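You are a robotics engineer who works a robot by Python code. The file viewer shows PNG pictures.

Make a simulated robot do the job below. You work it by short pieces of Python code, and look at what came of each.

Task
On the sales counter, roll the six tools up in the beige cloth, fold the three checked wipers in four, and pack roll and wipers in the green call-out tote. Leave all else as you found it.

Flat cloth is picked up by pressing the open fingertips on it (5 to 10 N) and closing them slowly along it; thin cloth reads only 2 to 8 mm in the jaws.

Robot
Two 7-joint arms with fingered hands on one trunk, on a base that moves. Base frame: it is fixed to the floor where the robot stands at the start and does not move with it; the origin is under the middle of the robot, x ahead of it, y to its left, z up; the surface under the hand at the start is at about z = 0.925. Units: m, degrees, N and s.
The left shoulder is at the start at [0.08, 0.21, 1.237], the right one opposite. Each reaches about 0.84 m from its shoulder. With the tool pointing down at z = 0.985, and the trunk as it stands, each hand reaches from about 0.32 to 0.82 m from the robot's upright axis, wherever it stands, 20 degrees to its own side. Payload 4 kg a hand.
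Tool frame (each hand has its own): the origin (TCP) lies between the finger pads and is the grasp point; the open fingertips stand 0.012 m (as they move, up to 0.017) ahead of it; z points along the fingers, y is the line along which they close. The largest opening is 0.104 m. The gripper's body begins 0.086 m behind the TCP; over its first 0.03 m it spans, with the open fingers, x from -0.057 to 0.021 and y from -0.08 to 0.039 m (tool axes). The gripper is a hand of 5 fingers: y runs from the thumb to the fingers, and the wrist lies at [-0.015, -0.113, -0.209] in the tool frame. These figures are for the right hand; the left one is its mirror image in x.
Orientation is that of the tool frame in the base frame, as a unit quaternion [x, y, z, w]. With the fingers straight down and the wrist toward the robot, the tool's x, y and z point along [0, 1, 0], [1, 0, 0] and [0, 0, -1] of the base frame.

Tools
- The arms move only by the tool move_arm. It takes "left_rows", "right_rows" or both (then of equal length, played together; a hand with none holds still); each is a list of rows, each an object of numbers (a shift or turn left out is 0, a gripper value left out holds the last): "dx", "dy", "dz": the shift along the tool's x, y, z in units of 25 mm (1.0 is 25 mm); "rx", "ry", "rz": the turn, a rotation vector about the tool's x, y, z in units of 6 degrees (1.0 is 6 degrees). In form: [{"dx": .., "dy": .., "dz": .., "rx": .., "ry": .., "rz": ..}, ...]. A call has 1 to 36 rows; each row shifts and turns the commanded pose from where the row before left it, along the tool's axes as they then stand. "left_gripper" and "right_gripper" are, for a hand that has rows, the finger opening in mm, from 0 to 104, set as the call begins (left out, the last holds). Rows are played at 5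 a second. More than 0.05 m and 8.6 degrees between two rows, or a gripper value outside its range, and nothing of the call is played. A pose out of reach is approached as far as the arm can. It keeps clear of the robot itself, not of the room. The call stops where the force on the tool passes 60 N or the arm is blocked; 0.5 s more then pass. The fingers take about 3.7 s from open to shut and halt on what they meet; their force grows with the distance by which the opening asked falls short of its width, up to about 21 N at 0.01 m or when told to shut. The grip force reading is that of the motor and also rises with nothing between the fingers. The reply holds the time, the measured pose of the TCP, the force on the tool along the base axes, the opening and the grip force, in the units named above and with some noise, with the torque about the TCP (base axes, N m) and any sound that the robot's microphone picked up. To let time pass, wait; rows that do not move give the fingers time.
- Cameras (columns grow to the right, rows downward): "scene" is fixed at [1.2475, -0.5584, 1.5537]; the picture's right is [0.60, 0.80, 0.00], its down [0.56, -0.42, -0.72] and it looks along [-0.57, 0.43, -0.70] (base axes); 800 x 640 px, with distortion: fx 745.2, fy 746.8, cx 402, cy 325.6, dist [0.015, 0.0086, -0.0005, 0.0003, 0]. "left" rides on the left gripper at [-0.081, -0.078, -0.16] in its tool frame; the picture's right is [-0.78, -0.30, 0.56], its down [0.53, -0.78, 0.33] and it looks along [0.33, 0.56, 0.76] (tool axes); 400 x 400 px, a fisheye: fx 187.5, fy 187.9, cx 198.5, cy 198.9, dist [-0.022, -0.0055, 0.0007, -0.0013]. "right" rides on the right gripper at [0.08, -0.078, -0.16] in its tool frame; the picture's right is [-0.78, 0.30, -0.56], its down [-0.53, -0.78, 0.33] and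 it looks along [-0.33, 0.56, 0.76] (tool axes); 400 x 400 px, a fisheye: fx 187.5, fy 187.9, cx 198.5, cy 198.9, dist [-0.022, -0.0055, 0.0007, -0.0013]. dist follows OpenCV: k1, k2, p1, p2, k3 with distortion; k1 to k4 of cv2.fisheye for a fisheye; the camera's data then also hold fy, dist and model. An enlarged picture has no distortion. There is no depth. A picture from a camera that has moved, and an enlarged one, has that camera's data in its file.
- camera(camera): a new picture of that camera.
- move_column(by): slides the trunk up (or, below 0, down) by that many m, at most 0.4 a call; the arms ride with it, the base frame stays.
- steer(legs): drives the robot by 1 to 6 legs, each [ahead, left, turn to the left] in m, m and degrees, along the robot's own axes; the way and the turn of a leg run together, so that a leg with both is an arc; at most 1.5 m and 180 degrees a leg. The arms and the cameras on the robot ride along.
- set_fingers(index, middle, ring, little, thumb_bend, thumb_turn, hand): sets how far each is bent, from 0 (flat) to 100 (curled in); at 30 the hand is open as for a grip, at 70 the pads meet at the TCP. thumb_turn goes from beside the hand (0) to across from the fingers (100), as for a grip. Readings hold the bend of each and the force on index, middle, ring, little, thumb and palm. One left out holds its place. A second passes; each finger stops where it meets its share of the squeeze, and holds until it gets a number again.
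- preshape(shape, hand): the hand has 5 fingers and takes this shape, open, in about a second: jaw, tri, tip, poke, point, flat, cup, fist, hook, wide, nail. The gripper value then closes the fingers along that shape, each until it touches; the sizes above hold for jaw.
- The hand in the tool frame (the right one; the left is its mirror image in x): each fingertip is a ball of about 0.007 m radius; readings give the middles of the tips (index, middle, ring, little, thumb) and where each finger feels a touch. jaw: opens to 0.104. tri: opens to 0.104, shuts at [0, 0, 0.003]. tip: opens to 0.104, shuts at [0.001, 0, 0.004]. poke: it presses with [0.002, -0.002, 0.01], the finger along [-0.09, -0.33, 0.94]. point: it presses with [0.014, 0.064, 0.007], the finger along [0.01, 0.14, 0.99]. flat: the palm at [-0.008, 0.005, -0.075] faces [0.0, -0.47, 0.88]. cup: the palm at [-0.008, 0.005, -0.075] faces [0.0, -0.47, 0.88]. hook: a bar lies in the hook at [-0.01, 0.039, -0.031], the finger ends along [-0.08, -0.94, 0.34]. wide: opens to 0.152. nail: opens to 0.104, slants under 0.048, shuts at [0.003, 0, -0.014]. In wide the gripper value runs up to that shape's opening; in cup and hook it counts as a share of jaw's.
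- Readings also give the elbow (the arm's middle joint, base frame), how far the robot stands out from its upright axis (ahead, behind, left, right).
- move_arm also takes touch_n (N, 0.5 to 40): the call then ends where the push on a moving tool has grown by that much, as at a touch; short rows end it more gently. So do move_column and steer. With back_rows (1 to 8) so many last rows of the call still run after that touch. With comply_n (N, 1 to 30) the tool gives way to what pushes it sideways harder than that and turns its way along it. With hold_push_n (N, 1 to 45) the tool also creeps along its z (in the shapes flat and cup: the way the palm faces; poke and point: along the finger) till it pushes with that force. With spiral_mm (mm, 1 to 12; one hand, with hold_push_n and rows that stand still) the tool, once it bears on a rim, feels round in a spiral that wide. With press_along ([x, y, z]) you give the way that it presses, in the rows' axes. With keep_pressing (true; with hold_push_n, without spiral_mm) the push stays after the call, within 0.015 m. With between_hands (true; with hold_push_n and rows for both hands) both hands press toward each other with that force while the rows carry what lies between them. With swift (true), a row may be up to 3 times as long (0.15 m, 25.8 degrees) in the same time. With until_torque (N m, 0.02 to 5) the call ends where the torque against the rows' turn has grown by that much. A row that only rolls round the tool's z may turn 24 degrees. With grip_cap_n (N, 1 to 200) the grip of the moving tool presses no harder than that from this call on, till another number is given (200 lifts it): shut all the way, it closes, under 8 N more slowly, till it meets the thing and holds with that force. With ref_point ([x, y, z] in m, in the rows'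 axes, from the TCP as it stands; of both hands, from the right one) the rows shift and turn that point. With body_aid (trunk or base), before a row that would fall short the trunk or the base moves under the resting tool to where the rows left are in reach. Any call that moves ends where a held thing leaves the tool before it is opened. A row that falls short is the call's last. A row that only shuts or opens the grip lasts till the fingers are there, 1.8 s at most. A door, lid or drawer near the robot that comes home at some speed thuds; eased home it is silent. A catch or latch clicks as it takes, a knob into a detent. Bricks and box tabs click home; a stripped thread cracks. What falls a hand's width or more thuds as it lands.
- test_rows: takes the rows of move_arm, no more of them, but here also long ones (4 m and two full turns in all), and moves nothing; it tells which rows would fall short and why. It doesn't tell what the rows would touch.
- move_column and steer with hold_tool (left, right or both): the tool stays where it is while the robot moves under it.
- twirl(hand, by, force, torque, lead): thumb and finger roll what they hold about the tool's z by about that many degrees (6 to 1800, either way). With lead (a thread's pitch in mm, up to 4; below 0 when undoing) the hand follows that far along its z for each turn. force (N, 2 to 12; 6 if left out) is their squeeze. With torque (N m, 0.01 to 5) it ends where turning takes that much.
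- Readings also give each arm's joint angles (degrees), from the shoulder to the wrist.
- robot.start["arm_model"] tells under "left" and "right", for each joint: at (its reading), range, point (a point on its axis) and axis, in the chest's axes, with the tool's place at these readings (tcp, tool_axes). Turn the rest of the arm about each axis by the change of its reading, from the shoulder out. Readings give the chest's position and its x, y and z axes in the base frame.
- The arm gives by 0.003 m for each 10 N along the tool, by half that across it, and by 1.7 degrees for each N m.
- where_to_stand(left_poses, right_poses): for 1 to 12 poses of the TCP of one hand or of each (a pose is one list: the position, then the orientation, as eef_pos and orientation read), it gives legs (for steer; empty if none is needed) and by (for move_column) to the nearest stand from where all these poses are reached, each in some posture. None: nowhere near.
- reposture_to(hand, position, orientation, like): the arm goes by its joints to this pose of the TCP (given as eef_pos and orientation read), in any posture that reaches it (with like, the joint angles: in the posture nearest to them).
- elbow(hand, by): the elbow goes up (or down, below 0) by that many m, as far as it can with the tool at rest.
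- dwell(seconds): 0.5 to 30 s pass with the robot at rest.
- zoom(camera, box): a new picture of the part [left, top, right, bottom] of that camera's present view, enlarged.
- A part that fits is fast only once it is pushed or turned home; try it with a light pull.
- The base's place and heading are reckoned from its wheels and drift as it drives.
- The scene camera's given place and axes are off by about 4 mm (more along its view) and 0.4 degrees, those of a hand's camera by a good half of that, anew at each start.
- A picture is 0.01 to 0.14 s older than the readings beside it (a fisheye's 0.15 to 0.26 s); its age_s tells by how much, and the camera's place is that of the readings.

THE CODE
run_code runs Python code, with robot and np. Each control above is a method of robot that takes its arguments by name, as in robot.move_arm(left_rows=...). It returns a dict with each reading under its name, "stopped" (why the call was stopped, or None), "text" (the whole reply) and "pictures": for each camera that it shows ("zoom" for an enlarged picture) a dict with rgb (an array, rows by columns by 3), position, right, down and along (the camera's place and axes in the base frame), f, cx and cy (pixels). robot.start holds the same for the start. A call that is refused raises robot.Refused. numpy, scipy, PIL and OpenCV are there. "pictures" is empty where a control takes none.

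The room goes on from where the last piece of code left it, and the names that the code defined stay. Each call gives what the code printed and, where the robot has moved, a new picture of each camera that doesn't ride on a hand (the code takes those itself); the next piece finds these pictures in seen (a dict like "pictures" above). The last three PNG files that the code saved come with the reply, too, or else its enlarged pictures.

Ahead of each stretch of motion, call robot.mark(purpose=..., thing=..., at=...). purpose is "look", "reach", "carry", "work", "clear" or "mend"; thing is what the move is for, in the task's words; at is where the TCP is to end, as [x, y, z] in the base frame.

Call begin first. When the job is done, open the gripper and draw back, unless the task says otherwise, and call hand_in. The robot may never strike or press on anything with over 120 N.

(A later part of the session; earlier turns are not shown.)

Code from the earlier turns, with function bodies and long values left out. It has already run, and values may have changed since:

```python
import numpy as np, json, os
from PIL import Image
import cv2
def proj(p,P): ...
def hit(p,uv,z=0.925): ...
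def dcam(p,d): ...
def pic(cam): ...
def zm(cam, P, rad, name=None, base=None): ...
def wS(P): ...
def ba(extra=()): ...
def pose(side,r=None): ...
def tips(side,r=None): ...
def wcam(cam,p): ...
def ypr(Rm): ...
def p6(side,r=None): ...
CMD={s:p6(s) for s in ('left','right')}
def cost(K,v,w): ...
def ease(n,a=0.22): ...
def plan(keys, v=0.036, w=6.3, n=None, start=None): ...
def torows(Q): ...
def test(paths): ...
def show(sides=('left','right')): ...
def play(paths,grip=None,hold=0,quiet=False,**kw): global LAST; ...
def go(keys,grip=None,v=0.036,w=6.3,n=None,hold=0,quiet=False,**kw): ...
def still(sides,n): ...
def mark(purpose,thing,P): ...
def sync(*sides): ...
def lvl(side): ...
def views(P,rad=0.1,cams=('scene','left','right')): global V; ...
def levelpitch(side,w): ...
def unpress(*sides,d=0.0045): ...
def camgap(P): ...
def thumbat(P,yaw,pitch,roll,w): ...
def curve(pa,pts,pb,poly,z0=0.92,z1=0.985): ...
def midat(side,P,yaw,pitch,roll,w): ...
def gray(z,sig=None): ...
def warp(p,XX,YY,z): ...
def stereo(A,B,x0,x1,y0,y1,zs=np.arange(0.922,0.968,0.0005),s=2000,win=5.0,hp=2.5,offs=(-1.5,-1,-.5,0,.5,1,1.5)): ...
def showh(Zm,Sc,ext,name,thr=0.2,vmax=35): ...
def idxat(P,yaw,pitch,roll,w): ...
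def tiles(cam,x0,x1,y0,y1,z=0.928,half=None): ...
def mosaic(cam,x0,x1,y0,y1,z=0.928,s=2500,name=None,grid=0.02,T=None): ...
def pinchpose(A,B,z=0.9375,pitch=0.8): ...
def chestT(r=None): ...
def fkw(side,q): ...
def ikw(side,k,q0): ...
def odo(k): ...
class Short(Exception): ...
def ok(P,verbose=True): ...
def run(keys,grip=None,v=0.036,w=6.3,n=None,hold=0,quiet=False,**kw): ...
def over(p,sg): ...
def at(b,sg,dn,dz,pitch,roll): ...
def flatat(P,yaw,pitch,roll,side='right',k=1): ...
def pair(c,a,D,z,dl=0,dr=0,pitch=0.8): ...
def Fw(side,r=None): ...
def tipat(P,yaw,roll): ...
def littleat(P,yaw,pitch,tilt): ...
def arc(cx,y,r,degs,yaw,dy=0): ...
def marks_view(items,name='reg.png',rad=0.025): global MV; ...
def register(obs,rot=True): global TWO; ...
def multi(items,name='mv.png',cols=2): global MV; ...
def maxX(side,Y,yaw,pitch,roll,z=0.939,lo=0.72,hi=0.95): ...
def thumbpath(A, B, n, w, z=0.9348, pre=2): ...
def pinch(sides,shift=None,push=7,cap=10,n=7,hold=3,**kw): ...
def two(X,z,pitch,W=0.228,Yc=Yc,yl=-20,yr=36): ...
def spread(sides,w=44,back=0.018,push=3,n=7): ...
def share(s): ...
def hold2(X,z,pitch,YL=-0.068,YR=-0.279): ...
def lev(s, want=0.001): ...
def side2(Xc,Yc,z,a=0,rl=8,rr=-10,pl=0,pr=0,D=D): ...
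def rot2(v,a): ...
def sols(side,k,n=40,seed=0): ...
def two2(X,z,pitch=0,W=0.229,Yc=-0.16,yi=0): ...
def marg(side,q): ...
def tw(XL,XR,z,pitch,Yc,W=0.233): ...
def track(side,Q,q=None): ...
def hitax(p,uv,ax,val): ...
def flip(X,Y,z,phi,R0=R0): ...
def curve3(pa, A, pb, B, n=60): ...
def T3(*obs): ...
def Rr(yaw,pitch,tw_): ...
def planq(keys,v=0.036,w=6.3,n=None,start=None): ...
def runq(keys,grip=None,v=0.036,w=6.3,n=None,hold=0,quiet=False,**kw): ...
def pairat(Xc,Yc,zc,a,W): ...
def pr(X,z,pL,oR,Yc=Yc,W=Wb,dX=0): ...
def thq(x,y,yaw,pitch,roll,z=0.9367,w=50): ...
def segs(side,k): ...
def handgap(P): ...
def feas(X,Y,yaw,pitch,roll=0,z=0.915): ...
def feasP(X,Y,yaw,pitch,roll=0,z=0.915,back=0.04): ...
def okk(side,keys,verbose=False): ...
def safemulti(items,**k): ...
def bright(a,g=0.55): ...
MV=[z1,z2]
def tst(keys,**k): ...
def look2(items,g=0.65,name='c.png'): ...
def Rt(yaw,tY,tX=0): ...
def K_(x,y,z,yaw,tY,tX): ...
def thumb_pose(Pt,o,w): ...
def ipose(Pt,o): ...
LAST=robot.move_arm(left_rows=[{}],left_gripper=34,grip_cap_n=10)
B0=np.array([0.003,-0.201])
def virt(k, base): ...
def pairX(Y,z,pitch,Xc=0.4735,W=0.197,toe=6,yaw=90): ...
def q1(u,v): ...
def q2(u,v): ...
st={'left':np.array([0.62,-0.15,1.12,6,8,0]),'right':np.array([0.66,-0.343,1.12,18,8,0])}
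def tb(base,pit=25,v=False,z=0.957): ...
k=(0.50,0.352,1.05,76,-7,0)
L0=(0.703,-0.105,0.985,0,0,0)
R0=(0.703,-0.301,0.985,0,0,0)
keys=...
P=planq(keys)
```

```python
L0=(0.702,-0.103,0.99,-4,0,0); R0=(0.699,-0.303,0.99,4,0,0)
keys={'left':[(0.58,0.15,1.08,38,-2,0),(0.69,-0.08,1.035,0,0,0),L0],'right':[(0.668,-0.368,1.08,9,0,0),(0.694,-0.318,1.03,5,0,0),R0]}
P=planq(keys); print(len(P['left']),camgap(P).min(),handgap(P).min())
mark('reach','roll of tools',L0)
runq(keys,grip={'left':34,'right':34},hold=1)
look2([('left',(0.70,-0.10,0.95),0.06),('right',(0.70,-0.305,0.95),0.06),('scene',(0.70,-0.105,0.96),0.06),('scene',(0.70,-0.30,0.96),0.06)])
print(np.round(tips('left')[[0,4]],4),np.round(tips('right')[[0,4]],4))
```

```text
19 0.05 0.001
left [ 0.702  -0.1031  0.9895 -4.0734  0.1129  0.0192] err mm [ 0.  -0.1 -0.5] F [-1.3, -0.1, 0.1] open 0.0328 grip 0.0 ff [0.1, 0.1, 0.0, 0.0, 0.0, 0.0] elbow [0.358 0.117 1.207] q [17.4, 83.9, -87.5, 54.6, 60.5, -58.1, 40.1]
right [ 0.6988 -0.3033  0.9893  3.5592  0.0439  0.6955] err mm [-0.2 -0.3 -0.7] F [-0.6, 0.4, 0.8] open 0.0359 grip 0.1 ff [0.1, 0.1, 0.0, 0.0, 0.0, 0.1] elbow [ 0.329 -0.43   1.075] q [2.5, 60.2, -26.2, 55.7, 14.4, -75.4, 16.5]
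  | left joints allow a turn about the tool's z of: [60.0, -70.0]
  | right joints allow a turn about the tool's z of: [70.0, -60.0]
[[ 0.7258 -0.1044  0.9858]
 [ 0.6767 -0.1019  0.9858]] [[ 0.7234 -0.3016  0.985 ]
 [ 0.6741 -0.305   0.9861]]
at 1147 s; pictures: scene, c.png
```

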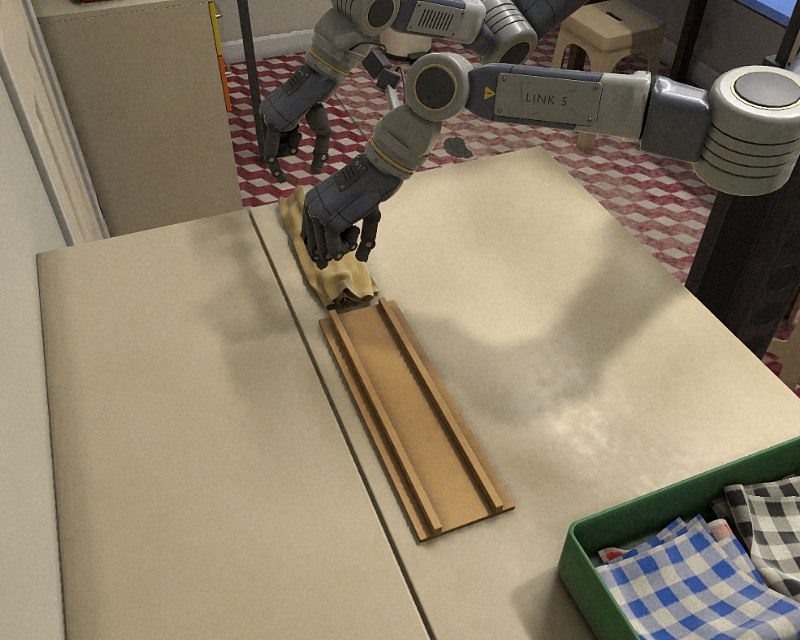

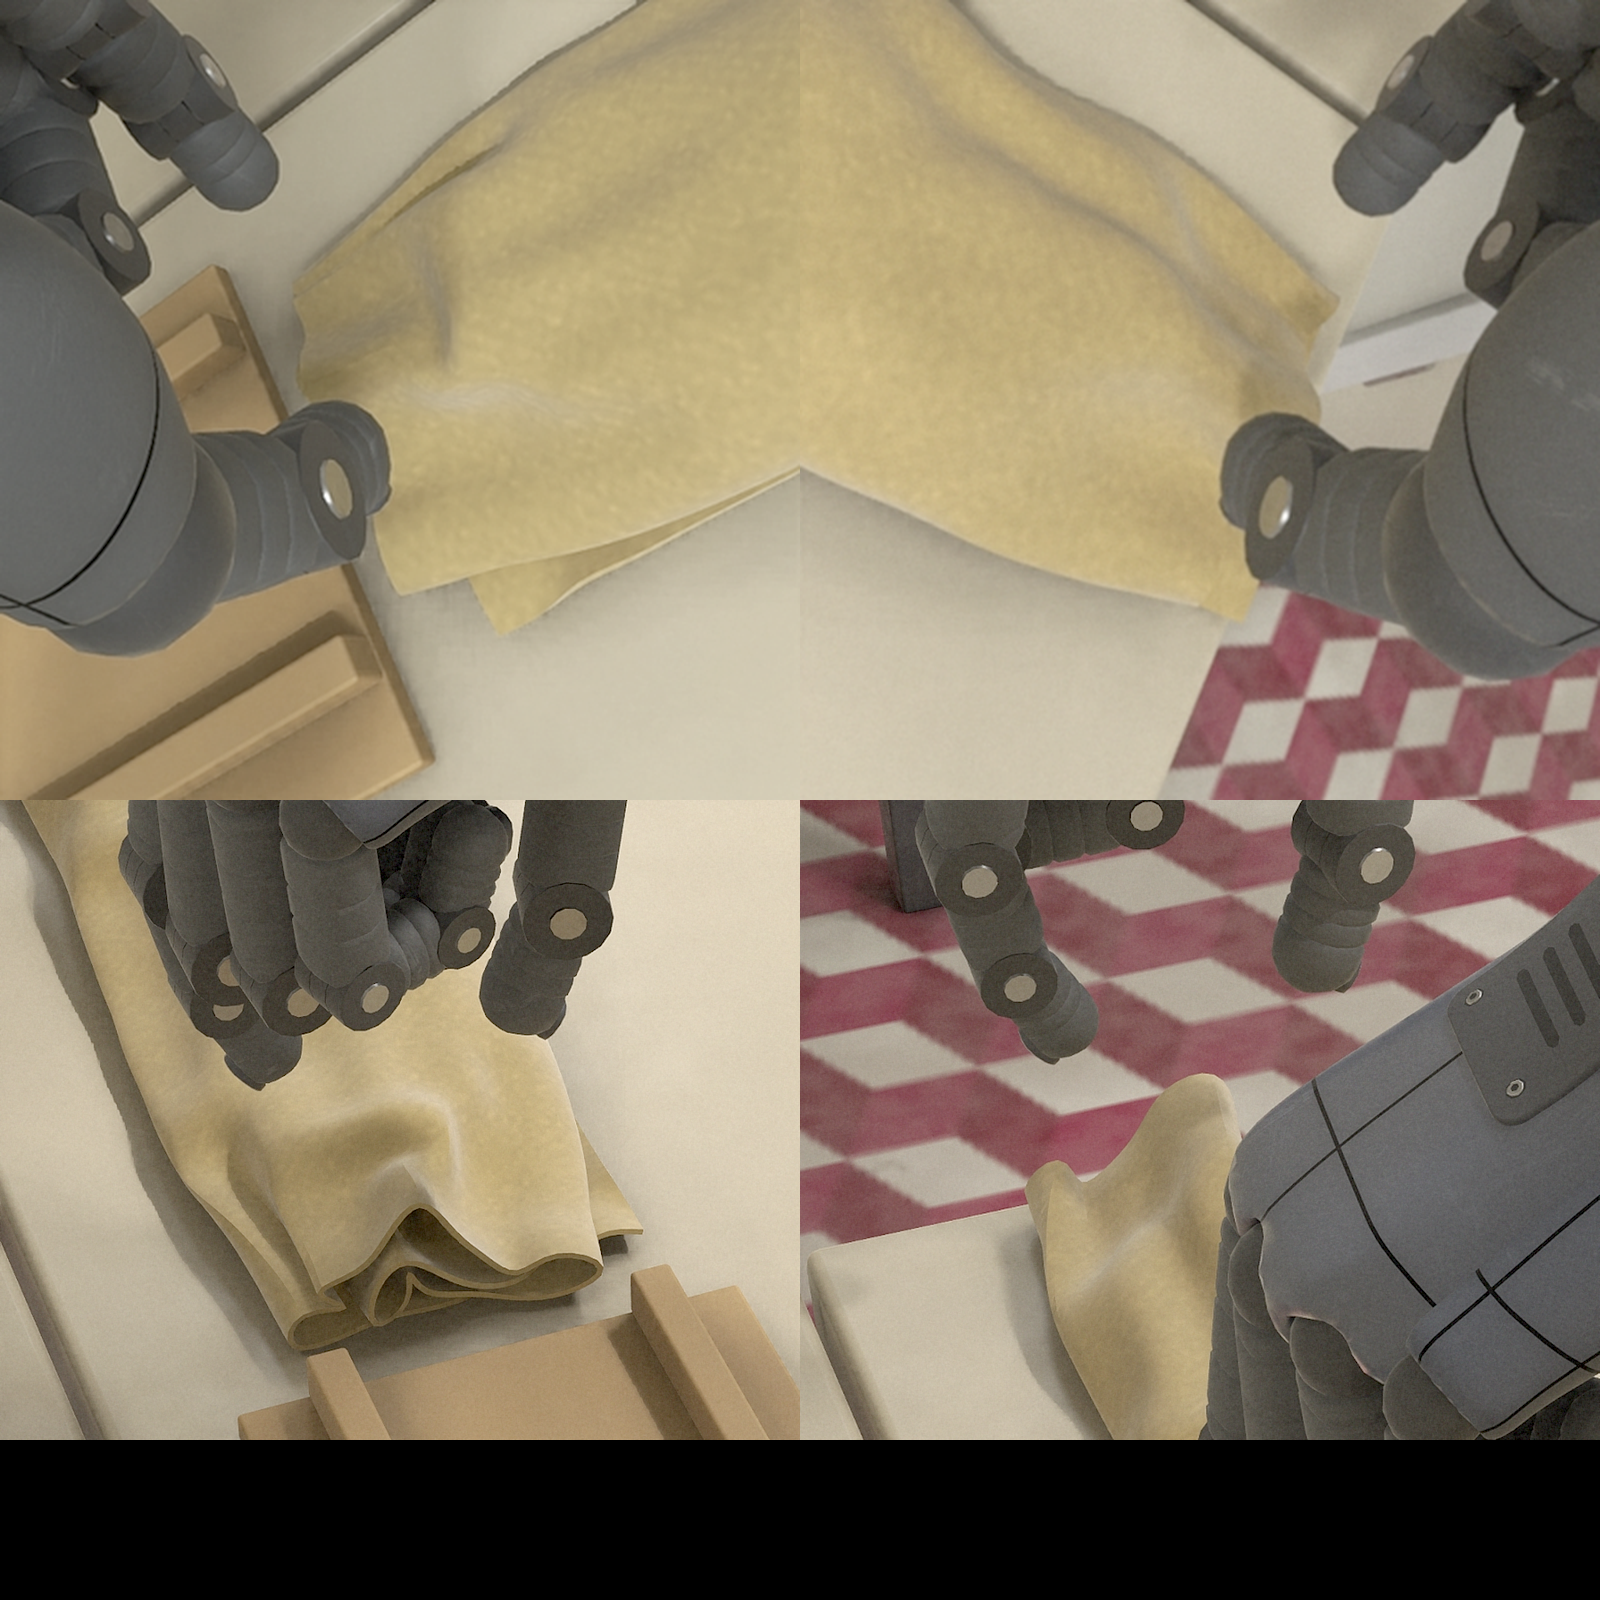

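```python
print('tail corner',T3((507,634),(642,1232)))
print('L near loop',T3((398,594),(602,1270)))
print('L far loop',T3((296,292),(295,1325)))
print('L ridge',T3((301,388),(413,1210)))
print('rail near',T3((360,670),(633,1270)), 'rail far',T3((208,313),(309,1355)))
print('R far',T3((1338,297),(1045,1162)))
print('R ridge',T3((1320,405),(1205,1074)))
for uv in [(445,622),(460,585)]: print('R near',np.round(hit(MV[1],uv,0.937),4))
for uv in [(540,330),(405,660)]: print('counter edge',np.round(hit(MV[1],uv,0.925),4))
a=np.array(Image.open('c.png'))
def dots(a,pts,col=(255,0,255)):
    for i,p in enumerate(MV):
        for X in pts:
            u,v=proj(p,np.array(X,float))
            if 0<u<800 and 0<v<800: cv2.circle(a,(int(u)+800*(i%2),int(v)+800*(i//2)),8,col,2)
dots(a,[(0.7258,-0.1044,0.94),(0.6767,-0.1019,0.94),(0.7234,-0.3016,0.94),(0.6741,-0.305,0.94)])
dots(a,[(0.702,-0.103,0.95),(0.699,-0.303,0.95)],(255,0,0))
Image.fromarray(a).save('c2.png')
```

```text
tail corner (array([ 0.6566, -0.0918,  0.9291]), array([0.4, 0.4]))
L near loop (array([ 0.6694, -0.0789,  0.9341]), array([0.3, 0.3]))
L far loop (array([ 0.7277, -0.0846,  0.9338]), array([1.1, 1.1]))
L ridge (array([ 0.7026, -0.0865,  0.953 ]), array([1.3, 1.3]))
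rail near (array([ 0.6634, -0.0704,  0.9393]), array([2.9, 2.9])) rail far (array([ 0.7303, -0.0686,  0.9411]), array([0.2, 0.2]))
R far (array([ 0.7251, -0.3231,  0.9421]), array([0.3, 0.3]))
R ridge (array([ 0.6957, -0.3182,  0.9593]), array([2.5, 2.5]))
R near [ 0.6682 -0.3331  0.937 ]
R near [ 0.6746 -0.3331  0.937 ]
counter edge [ 0.7285 -0.3343  0.925 ]
counter edge [ 0.6625 -0.3346  0.925 ]
at 1147 s; pictures: c2.png
```

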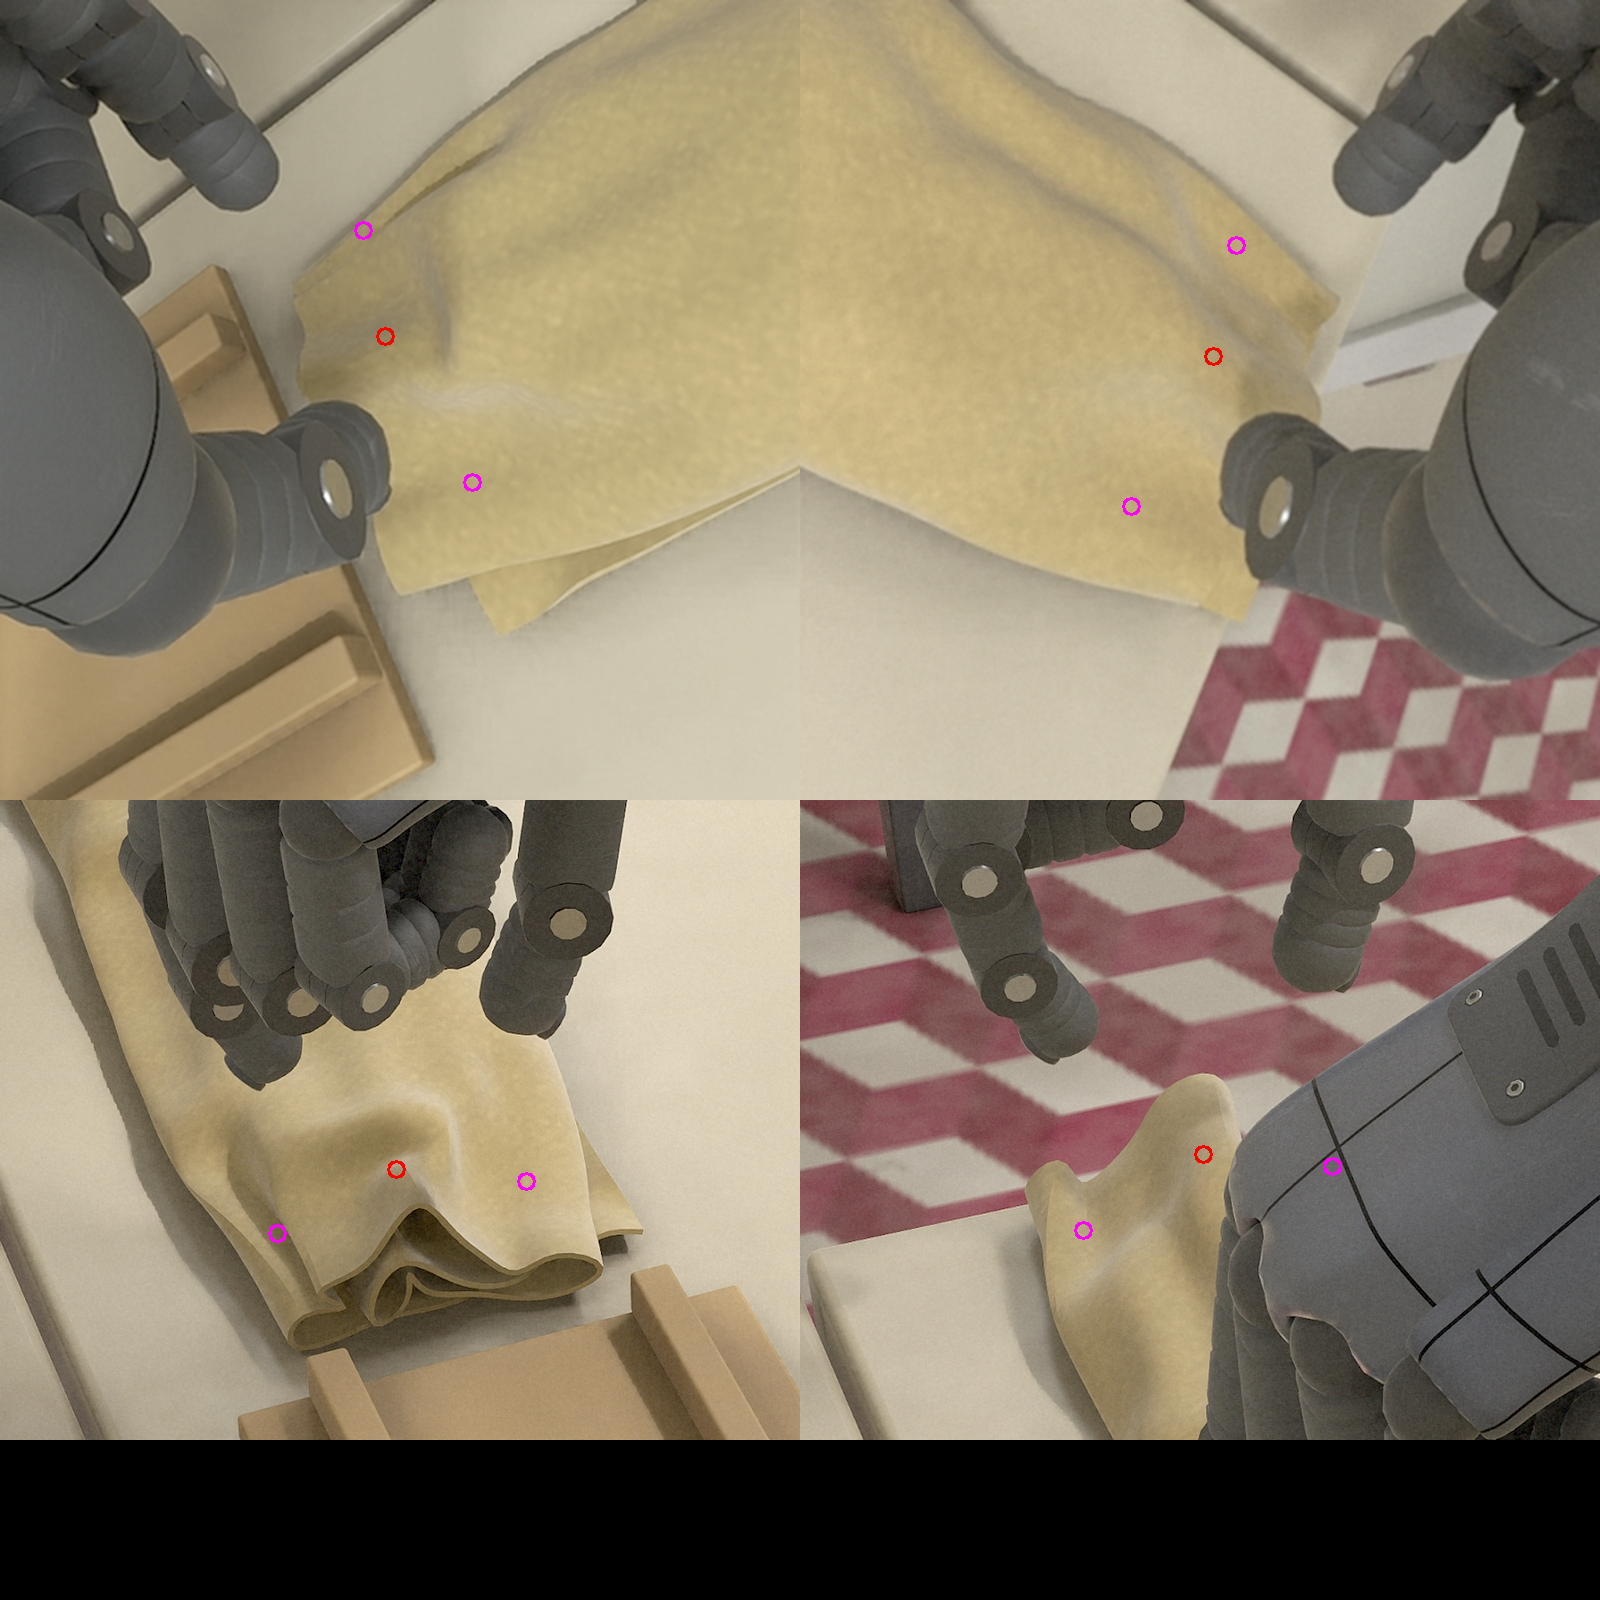

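```python
L1=(0.701,-0.102,0.9425,-4,0,0); R1=(0.6995,-0.303,0.9425,4,0,0)
mark('reach','roll of tools',L1)
runq({'left':[L1],'right':[R1]},v=0.012,hold=1)
look2([('left',(0.70,-0.10,0.945),0.05),('right',(0.70,-0.305,0.945),0.05),('scene',(0.70,-0.105,0.95),0.05),('scene',(0.70,-0.30,0.95),0.05)])
```

```text
left [ 0.7013 -0.102   0.9423 -4.0734  0.1129  0.0192] err mm [ 0.3 -0.  -0.2] F [0.5, -0.1, 2.5] open 0.033 grip 0.1 ff [0.0, 0.0, 0.1, 0.0, 0.1, 0.0] elbow [0.356 0.114 1.186] q [16.8, 79.2, -90.2, 52.5, 57.6, -53.0, 41.6]
right [ 0.6993 -0.3036  0.9416  3.5592  0.0439  0.6955] err mm [-0.2 -0.6 -0.9] F [-0.4, -1.2, 1.3] open 0.0359 grip 0.0 ff [0.0, 0.1, 0.0, 0.0, 0.0, 0.0] elbow [ 0.316 -0.43   1.059] q [2.4, 55.9, -26.7, 53.0, 13.1, -68.7, 16.6]
  | left joints allow a turn about the tool's z of: [60.0, -60.0]
  | right joints allow a turn about the tool's z of: [60.0, -60.0]
at 1149 s; pictures: scene, c.png
```

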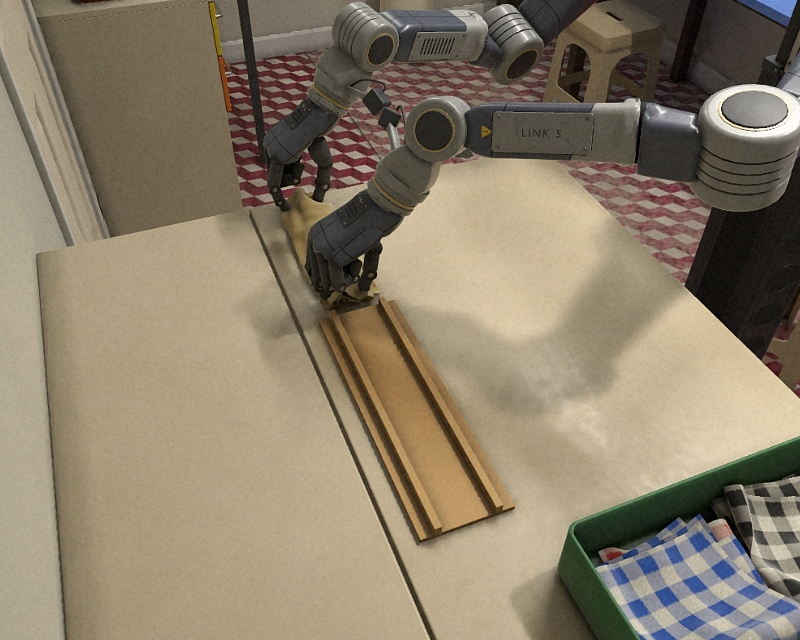

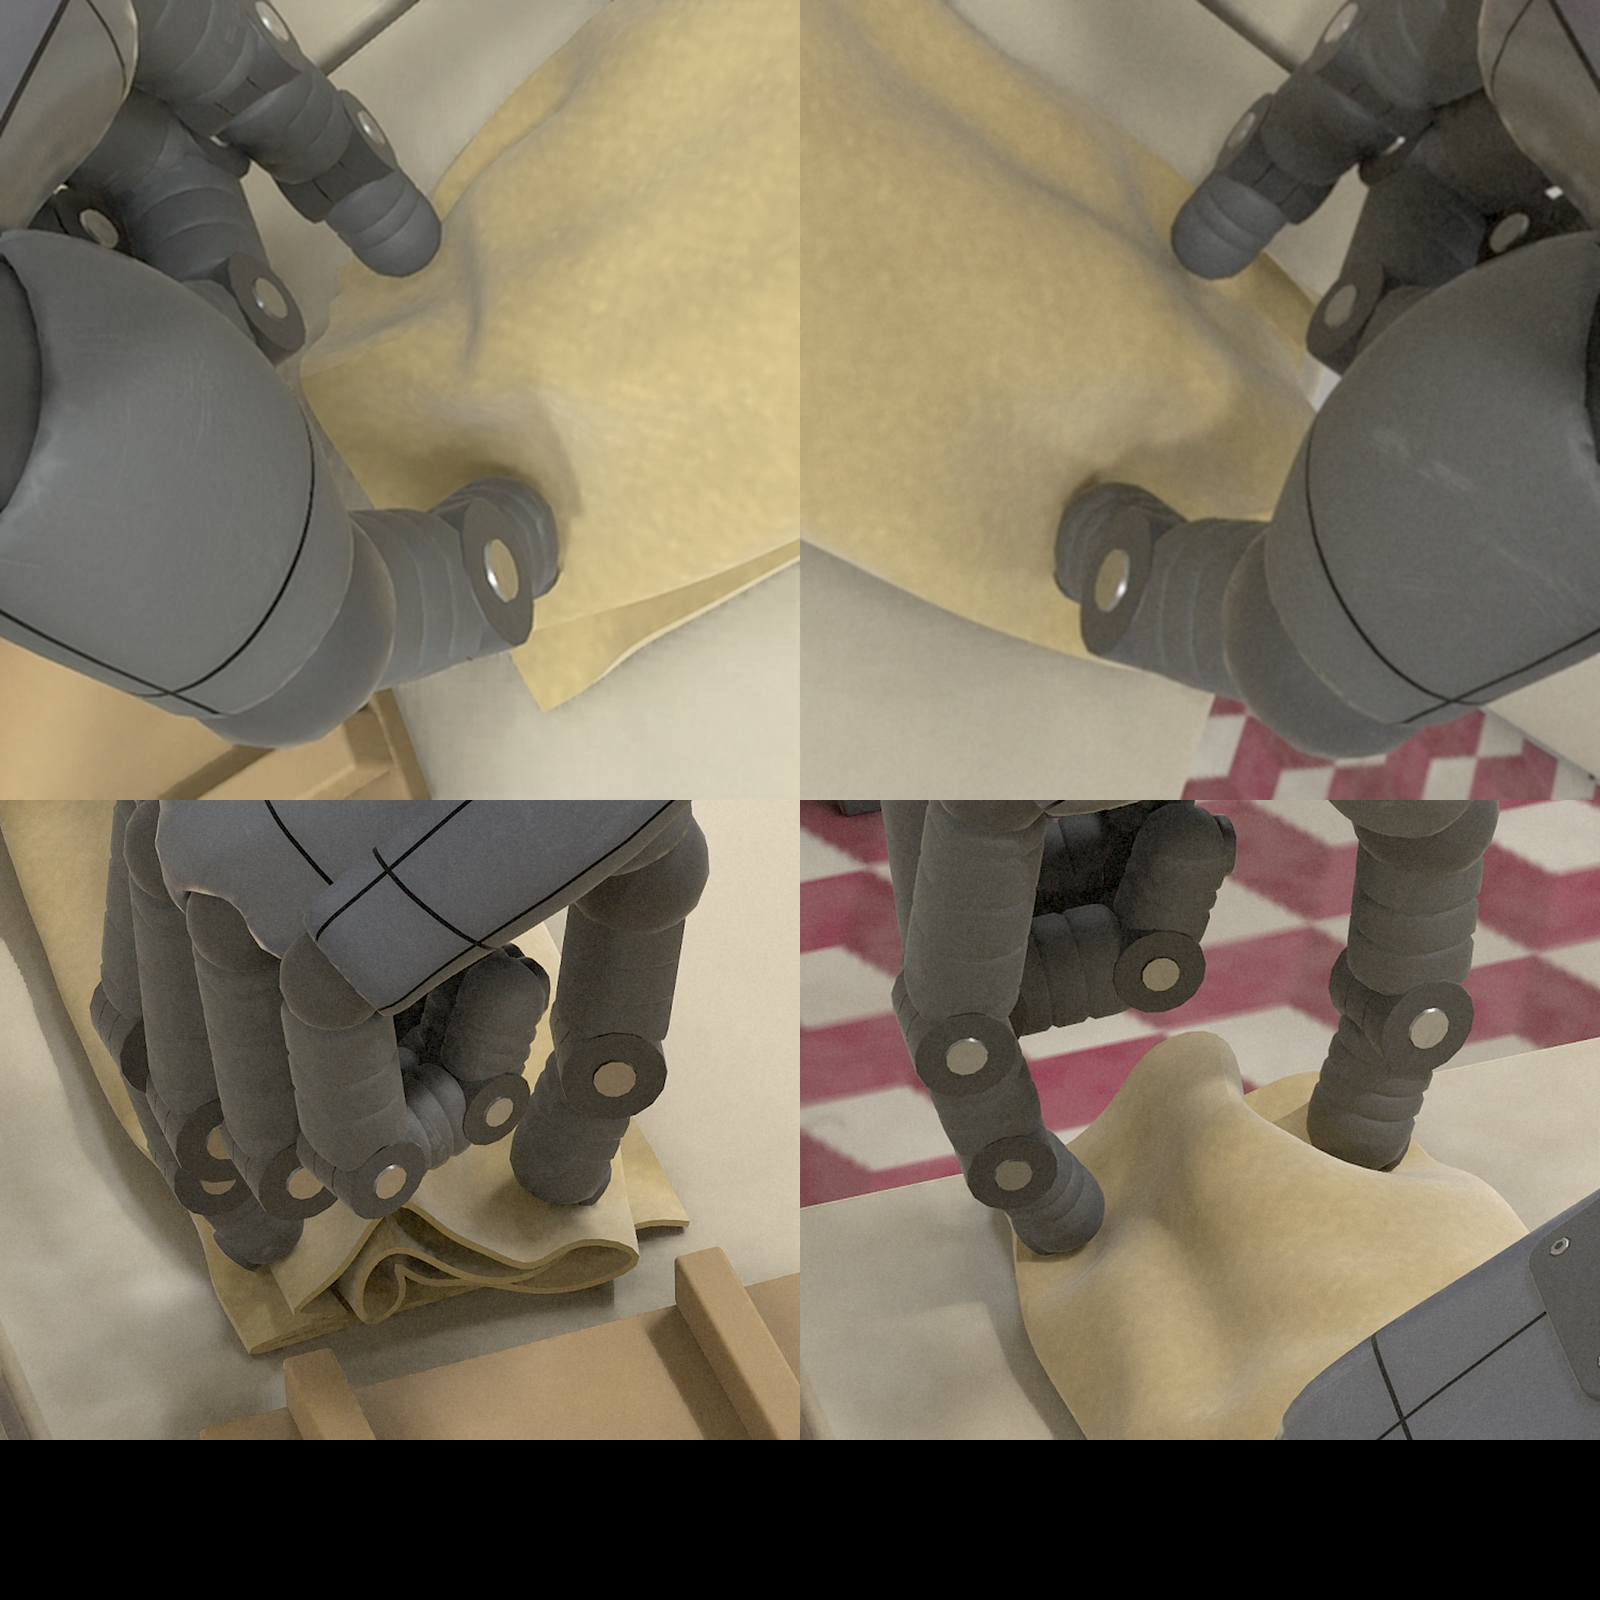

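```python
mark('reach','roll of tools',(0.701,-0.102,0.938))
play(still(['left','right'],4),hold_push_n=5)
print(np.round(tips('left')[[0,4]],4),np.round(tips('right')[[0,4]],4))
for s in ('left','right'): CMD[s][2]=p6(s)[2]
pinch(['left','right'],push=5,cap=10,n=7,hold=3)
print(np.round(tips('left')[[0,4]],4),np.round(tips('right')[[0,4]],4))
look2([('left',(0.70,-0.11,0.945),0.05),('right',(0.70,-0.295,0.945),0.05),('scene',(0.70,-0.105,0.95),0.05),('scene',(0.70,-0.30,0.95),0.05)])
```

```text
left [ 0.7006 -0.1018  0.9393 -4.0734  0.1129  0.0192] err mm [-0.4  0.2 -3.2] F [-1.1, 0.6, 2.4] open 0.0337 grip 0.1 ff [0.0, 0.1, 0.0, 0.1, 0.0, 0.1] elbow [0.355 0.113 1.184] q [16.8, 78.8, -90.3, 52.3, 57.3, -52.7, 41.6]
right [ 0.6991 -0.3032  0.9389  3.5584  0.1461  0.8211] err mm [-0.4 -0.2 -3.6] F [-0.3, -0.6, 3.3] open 0.0337 grip 0.1 ff [0.0, 0.0, 0.0, 0.0, 0.1, 0.0] elbow [ 0.316 -0.43   1.058] q [2.3, 55.6, -26.7, 52.8, 13.0, -68.2, 16.6]
  | left joints allow a turn about the tool's z of: [60.0, -60.0]
  | right joints allow a turn about the tool's z of: [60.0, -60.0]
[[ 0.7243 -0.1031  0.9356]
 [ 0.6752 -0.1006  0.9356]] [[ 0.7237 -0.3015  0.9347]
 [ 0.6744 -0.3049  0.9356]]
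left [ 0.7005 -0.103   0.9396 -4.0732  0.2451 -0.0745] err mm [-0.5 -1.   0.3] F [-0.6, 1.4, 5.6] open 0.0 grip 10.3 ff [0.0, 0.0, 0.0, 0.1, 0.0, 0.0] elbow [0.356 0.112 1.183] q [16.6, 78.7, -90.0, 52.0, 57.3, -52.6, 41.4]
right [ 0.6994 -0.3027  0.9401  3.5576  0.2601  0.8328] err mm [-0.1  0.3  1.2] F [0.6, -1.4, 4.2] open 0.0 grip 9.5 ff [0.0, 0.0, 0.0, 0.1, 0.1, 0.0] elbow [ 0.316 -0.429  1.058] q [2.2, 55.8, -26.7, 52.6, 13.0, -67.9, 16.6]
  | left joints allow a turn about the tool's z of: [60.0, -60.0]
  | right joints allow a turn about the tool's z of: [60.0, -60.0]
[[ 0.7044 -0.1056  0.9351]
 [ 0.6877 -0.1013  0.9357]] [[ 0.707  -0.3009  0.9352]
 [ 0.6909 -0.3034  0.9361]]
at 1154 s; pictures: scene, c.png
```

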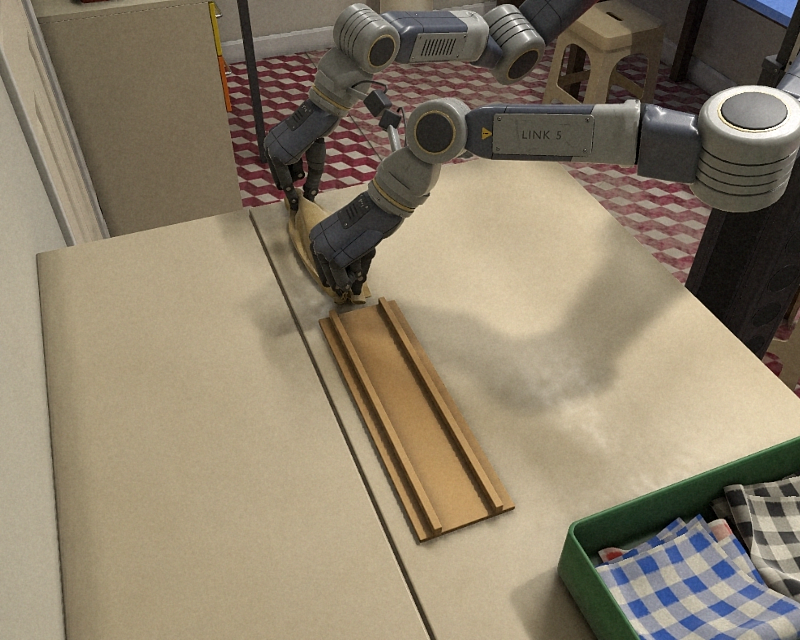

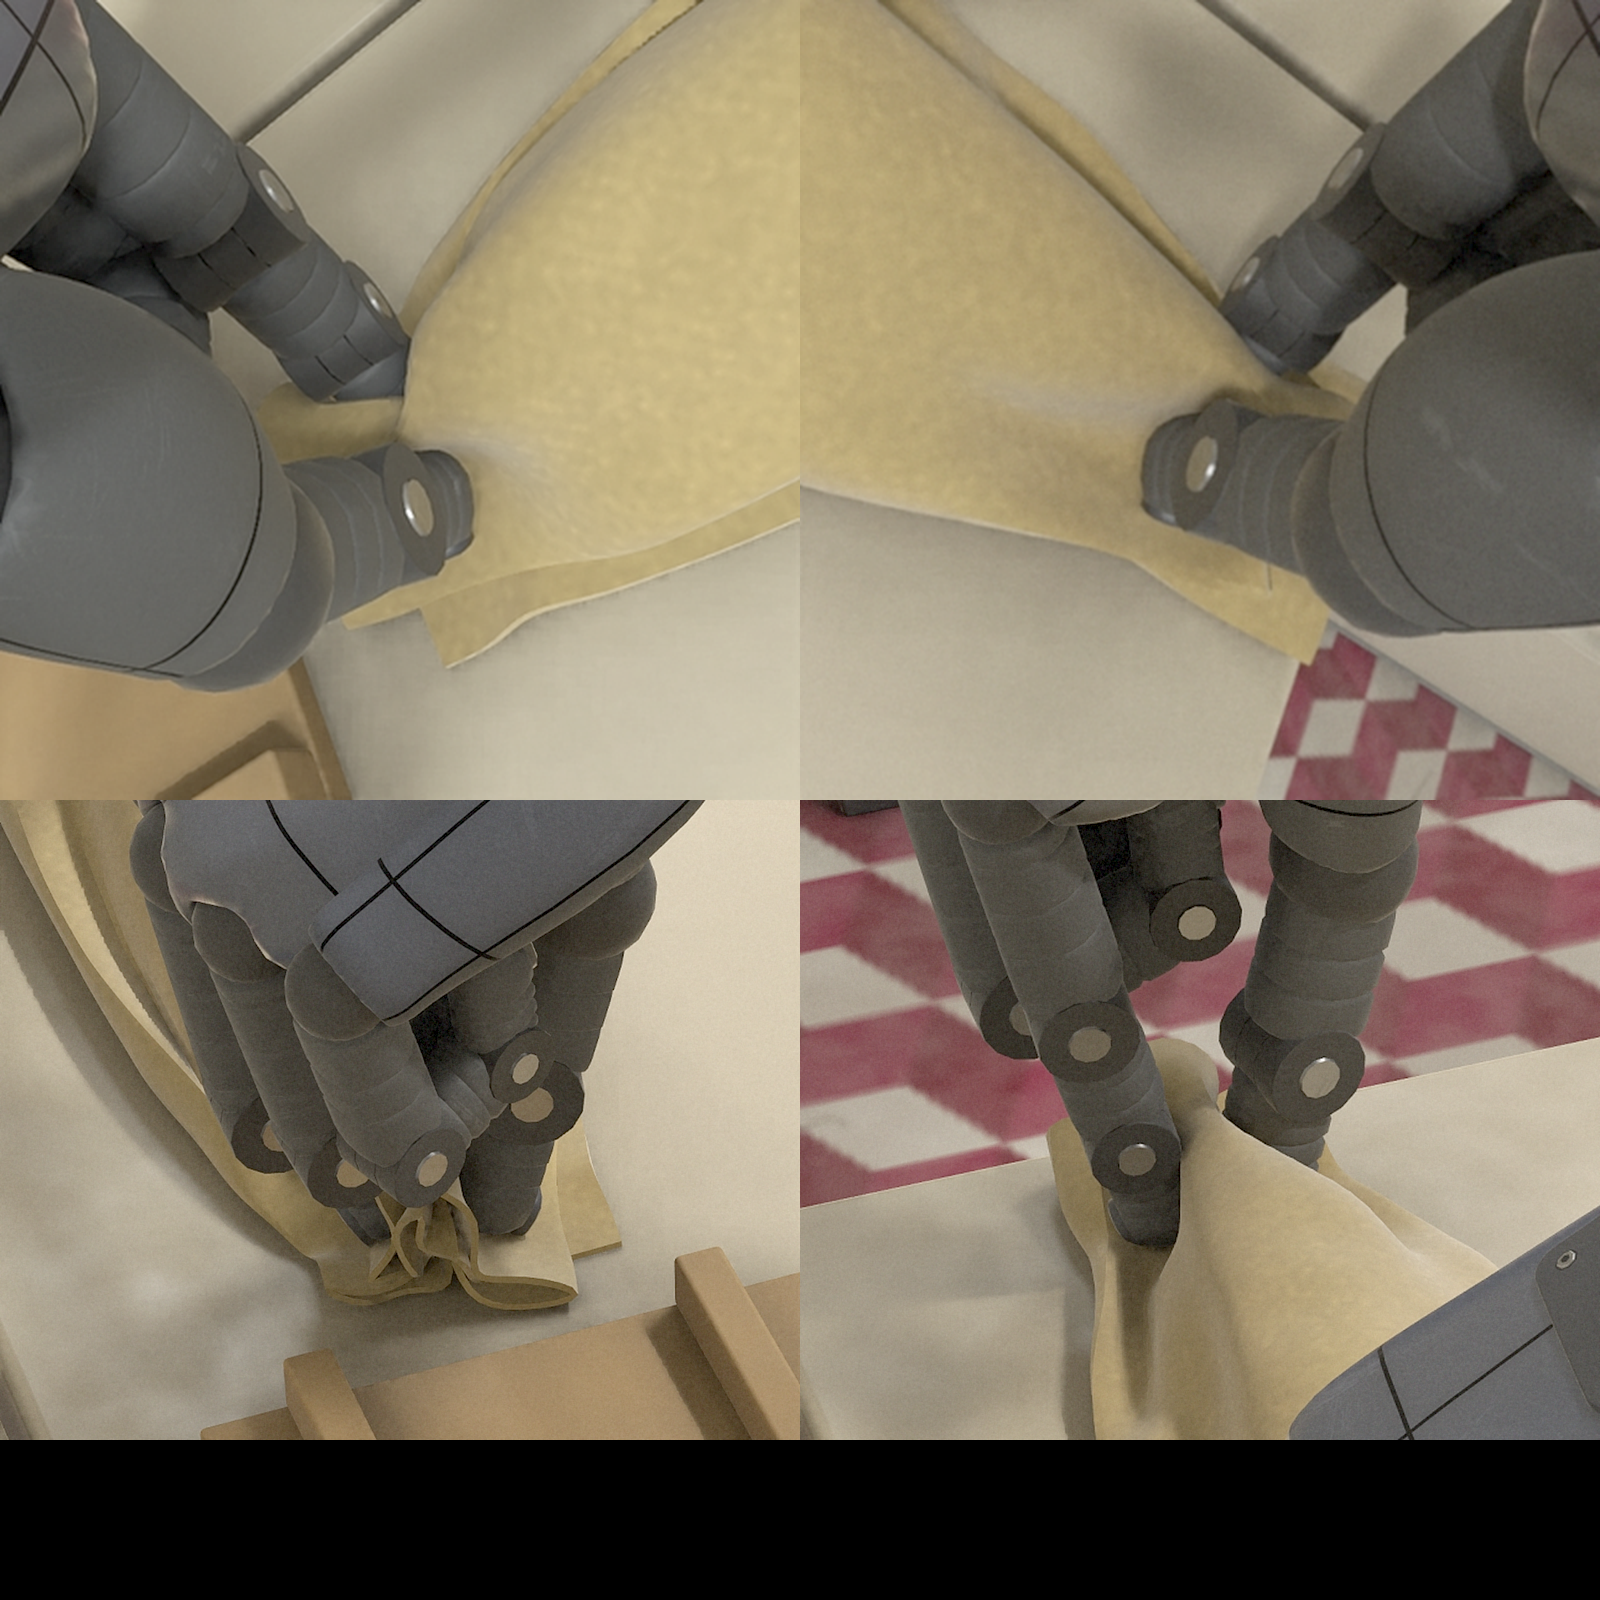

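```python
unpress('left','right',d=0.002)
CMD['left'][3:]=(-4,0,0); CMD['right'][3:]=(4,0,0)
L2=(0.697,-0.1045,0.995,-5,0,0); R2=(0.696,-0.3015,0.995,5,0,0)
mark('carry','roll of tools',L2)
runq({'left':[L2],'right':[R2]},v=0.009,hold=1)
look2([('left',(0.70,-0.15,0.965),0.08),('right',(0.70,-0.255,0.965),0.08),('scene',(0.70,-0.13,0.97),0.08),('scene',(0.70,-0.27,0.97),0.08)])
```

```text
left [ 0.6974 -0.1032  0.9938 -4.9031 -0.1129 -0.0201] err mm [ 0.4  1.3 -1.2] F [-0.9, 0.2, -0.4] open 0.0 grip 10.6 ff [0.0, 0.1, 0.0, 0.0, 0.1, 0.0] elbow [0.356 0.121 1.206] q [18.2, 83.3, -86.1, 56.0, 59.9, -59.0, 39.2]
right [ 0.6956 -0.3028  0.9941  4.5972 -0.0639  0.6843] err mm [-0.4 -1.3 -0.9] F [-0.5, -0.2, 0.1] open 0.0 grip 10.1 ff [0.0, 0.0, 0.0, 0.1, 0.0, 0.1] elbow [ 0.329 -0.431  1.076] q [2.5, 59.8, -25.4, 56.8, 14.5, -76.1, 15.2]
  | left joints allow a turn about the tool's z of: [60.0, -70.0]
  | right joints allow a turn about the tool's z of: [70.0, -70.0]
at 1156 s; pictures: scene, c.png
```

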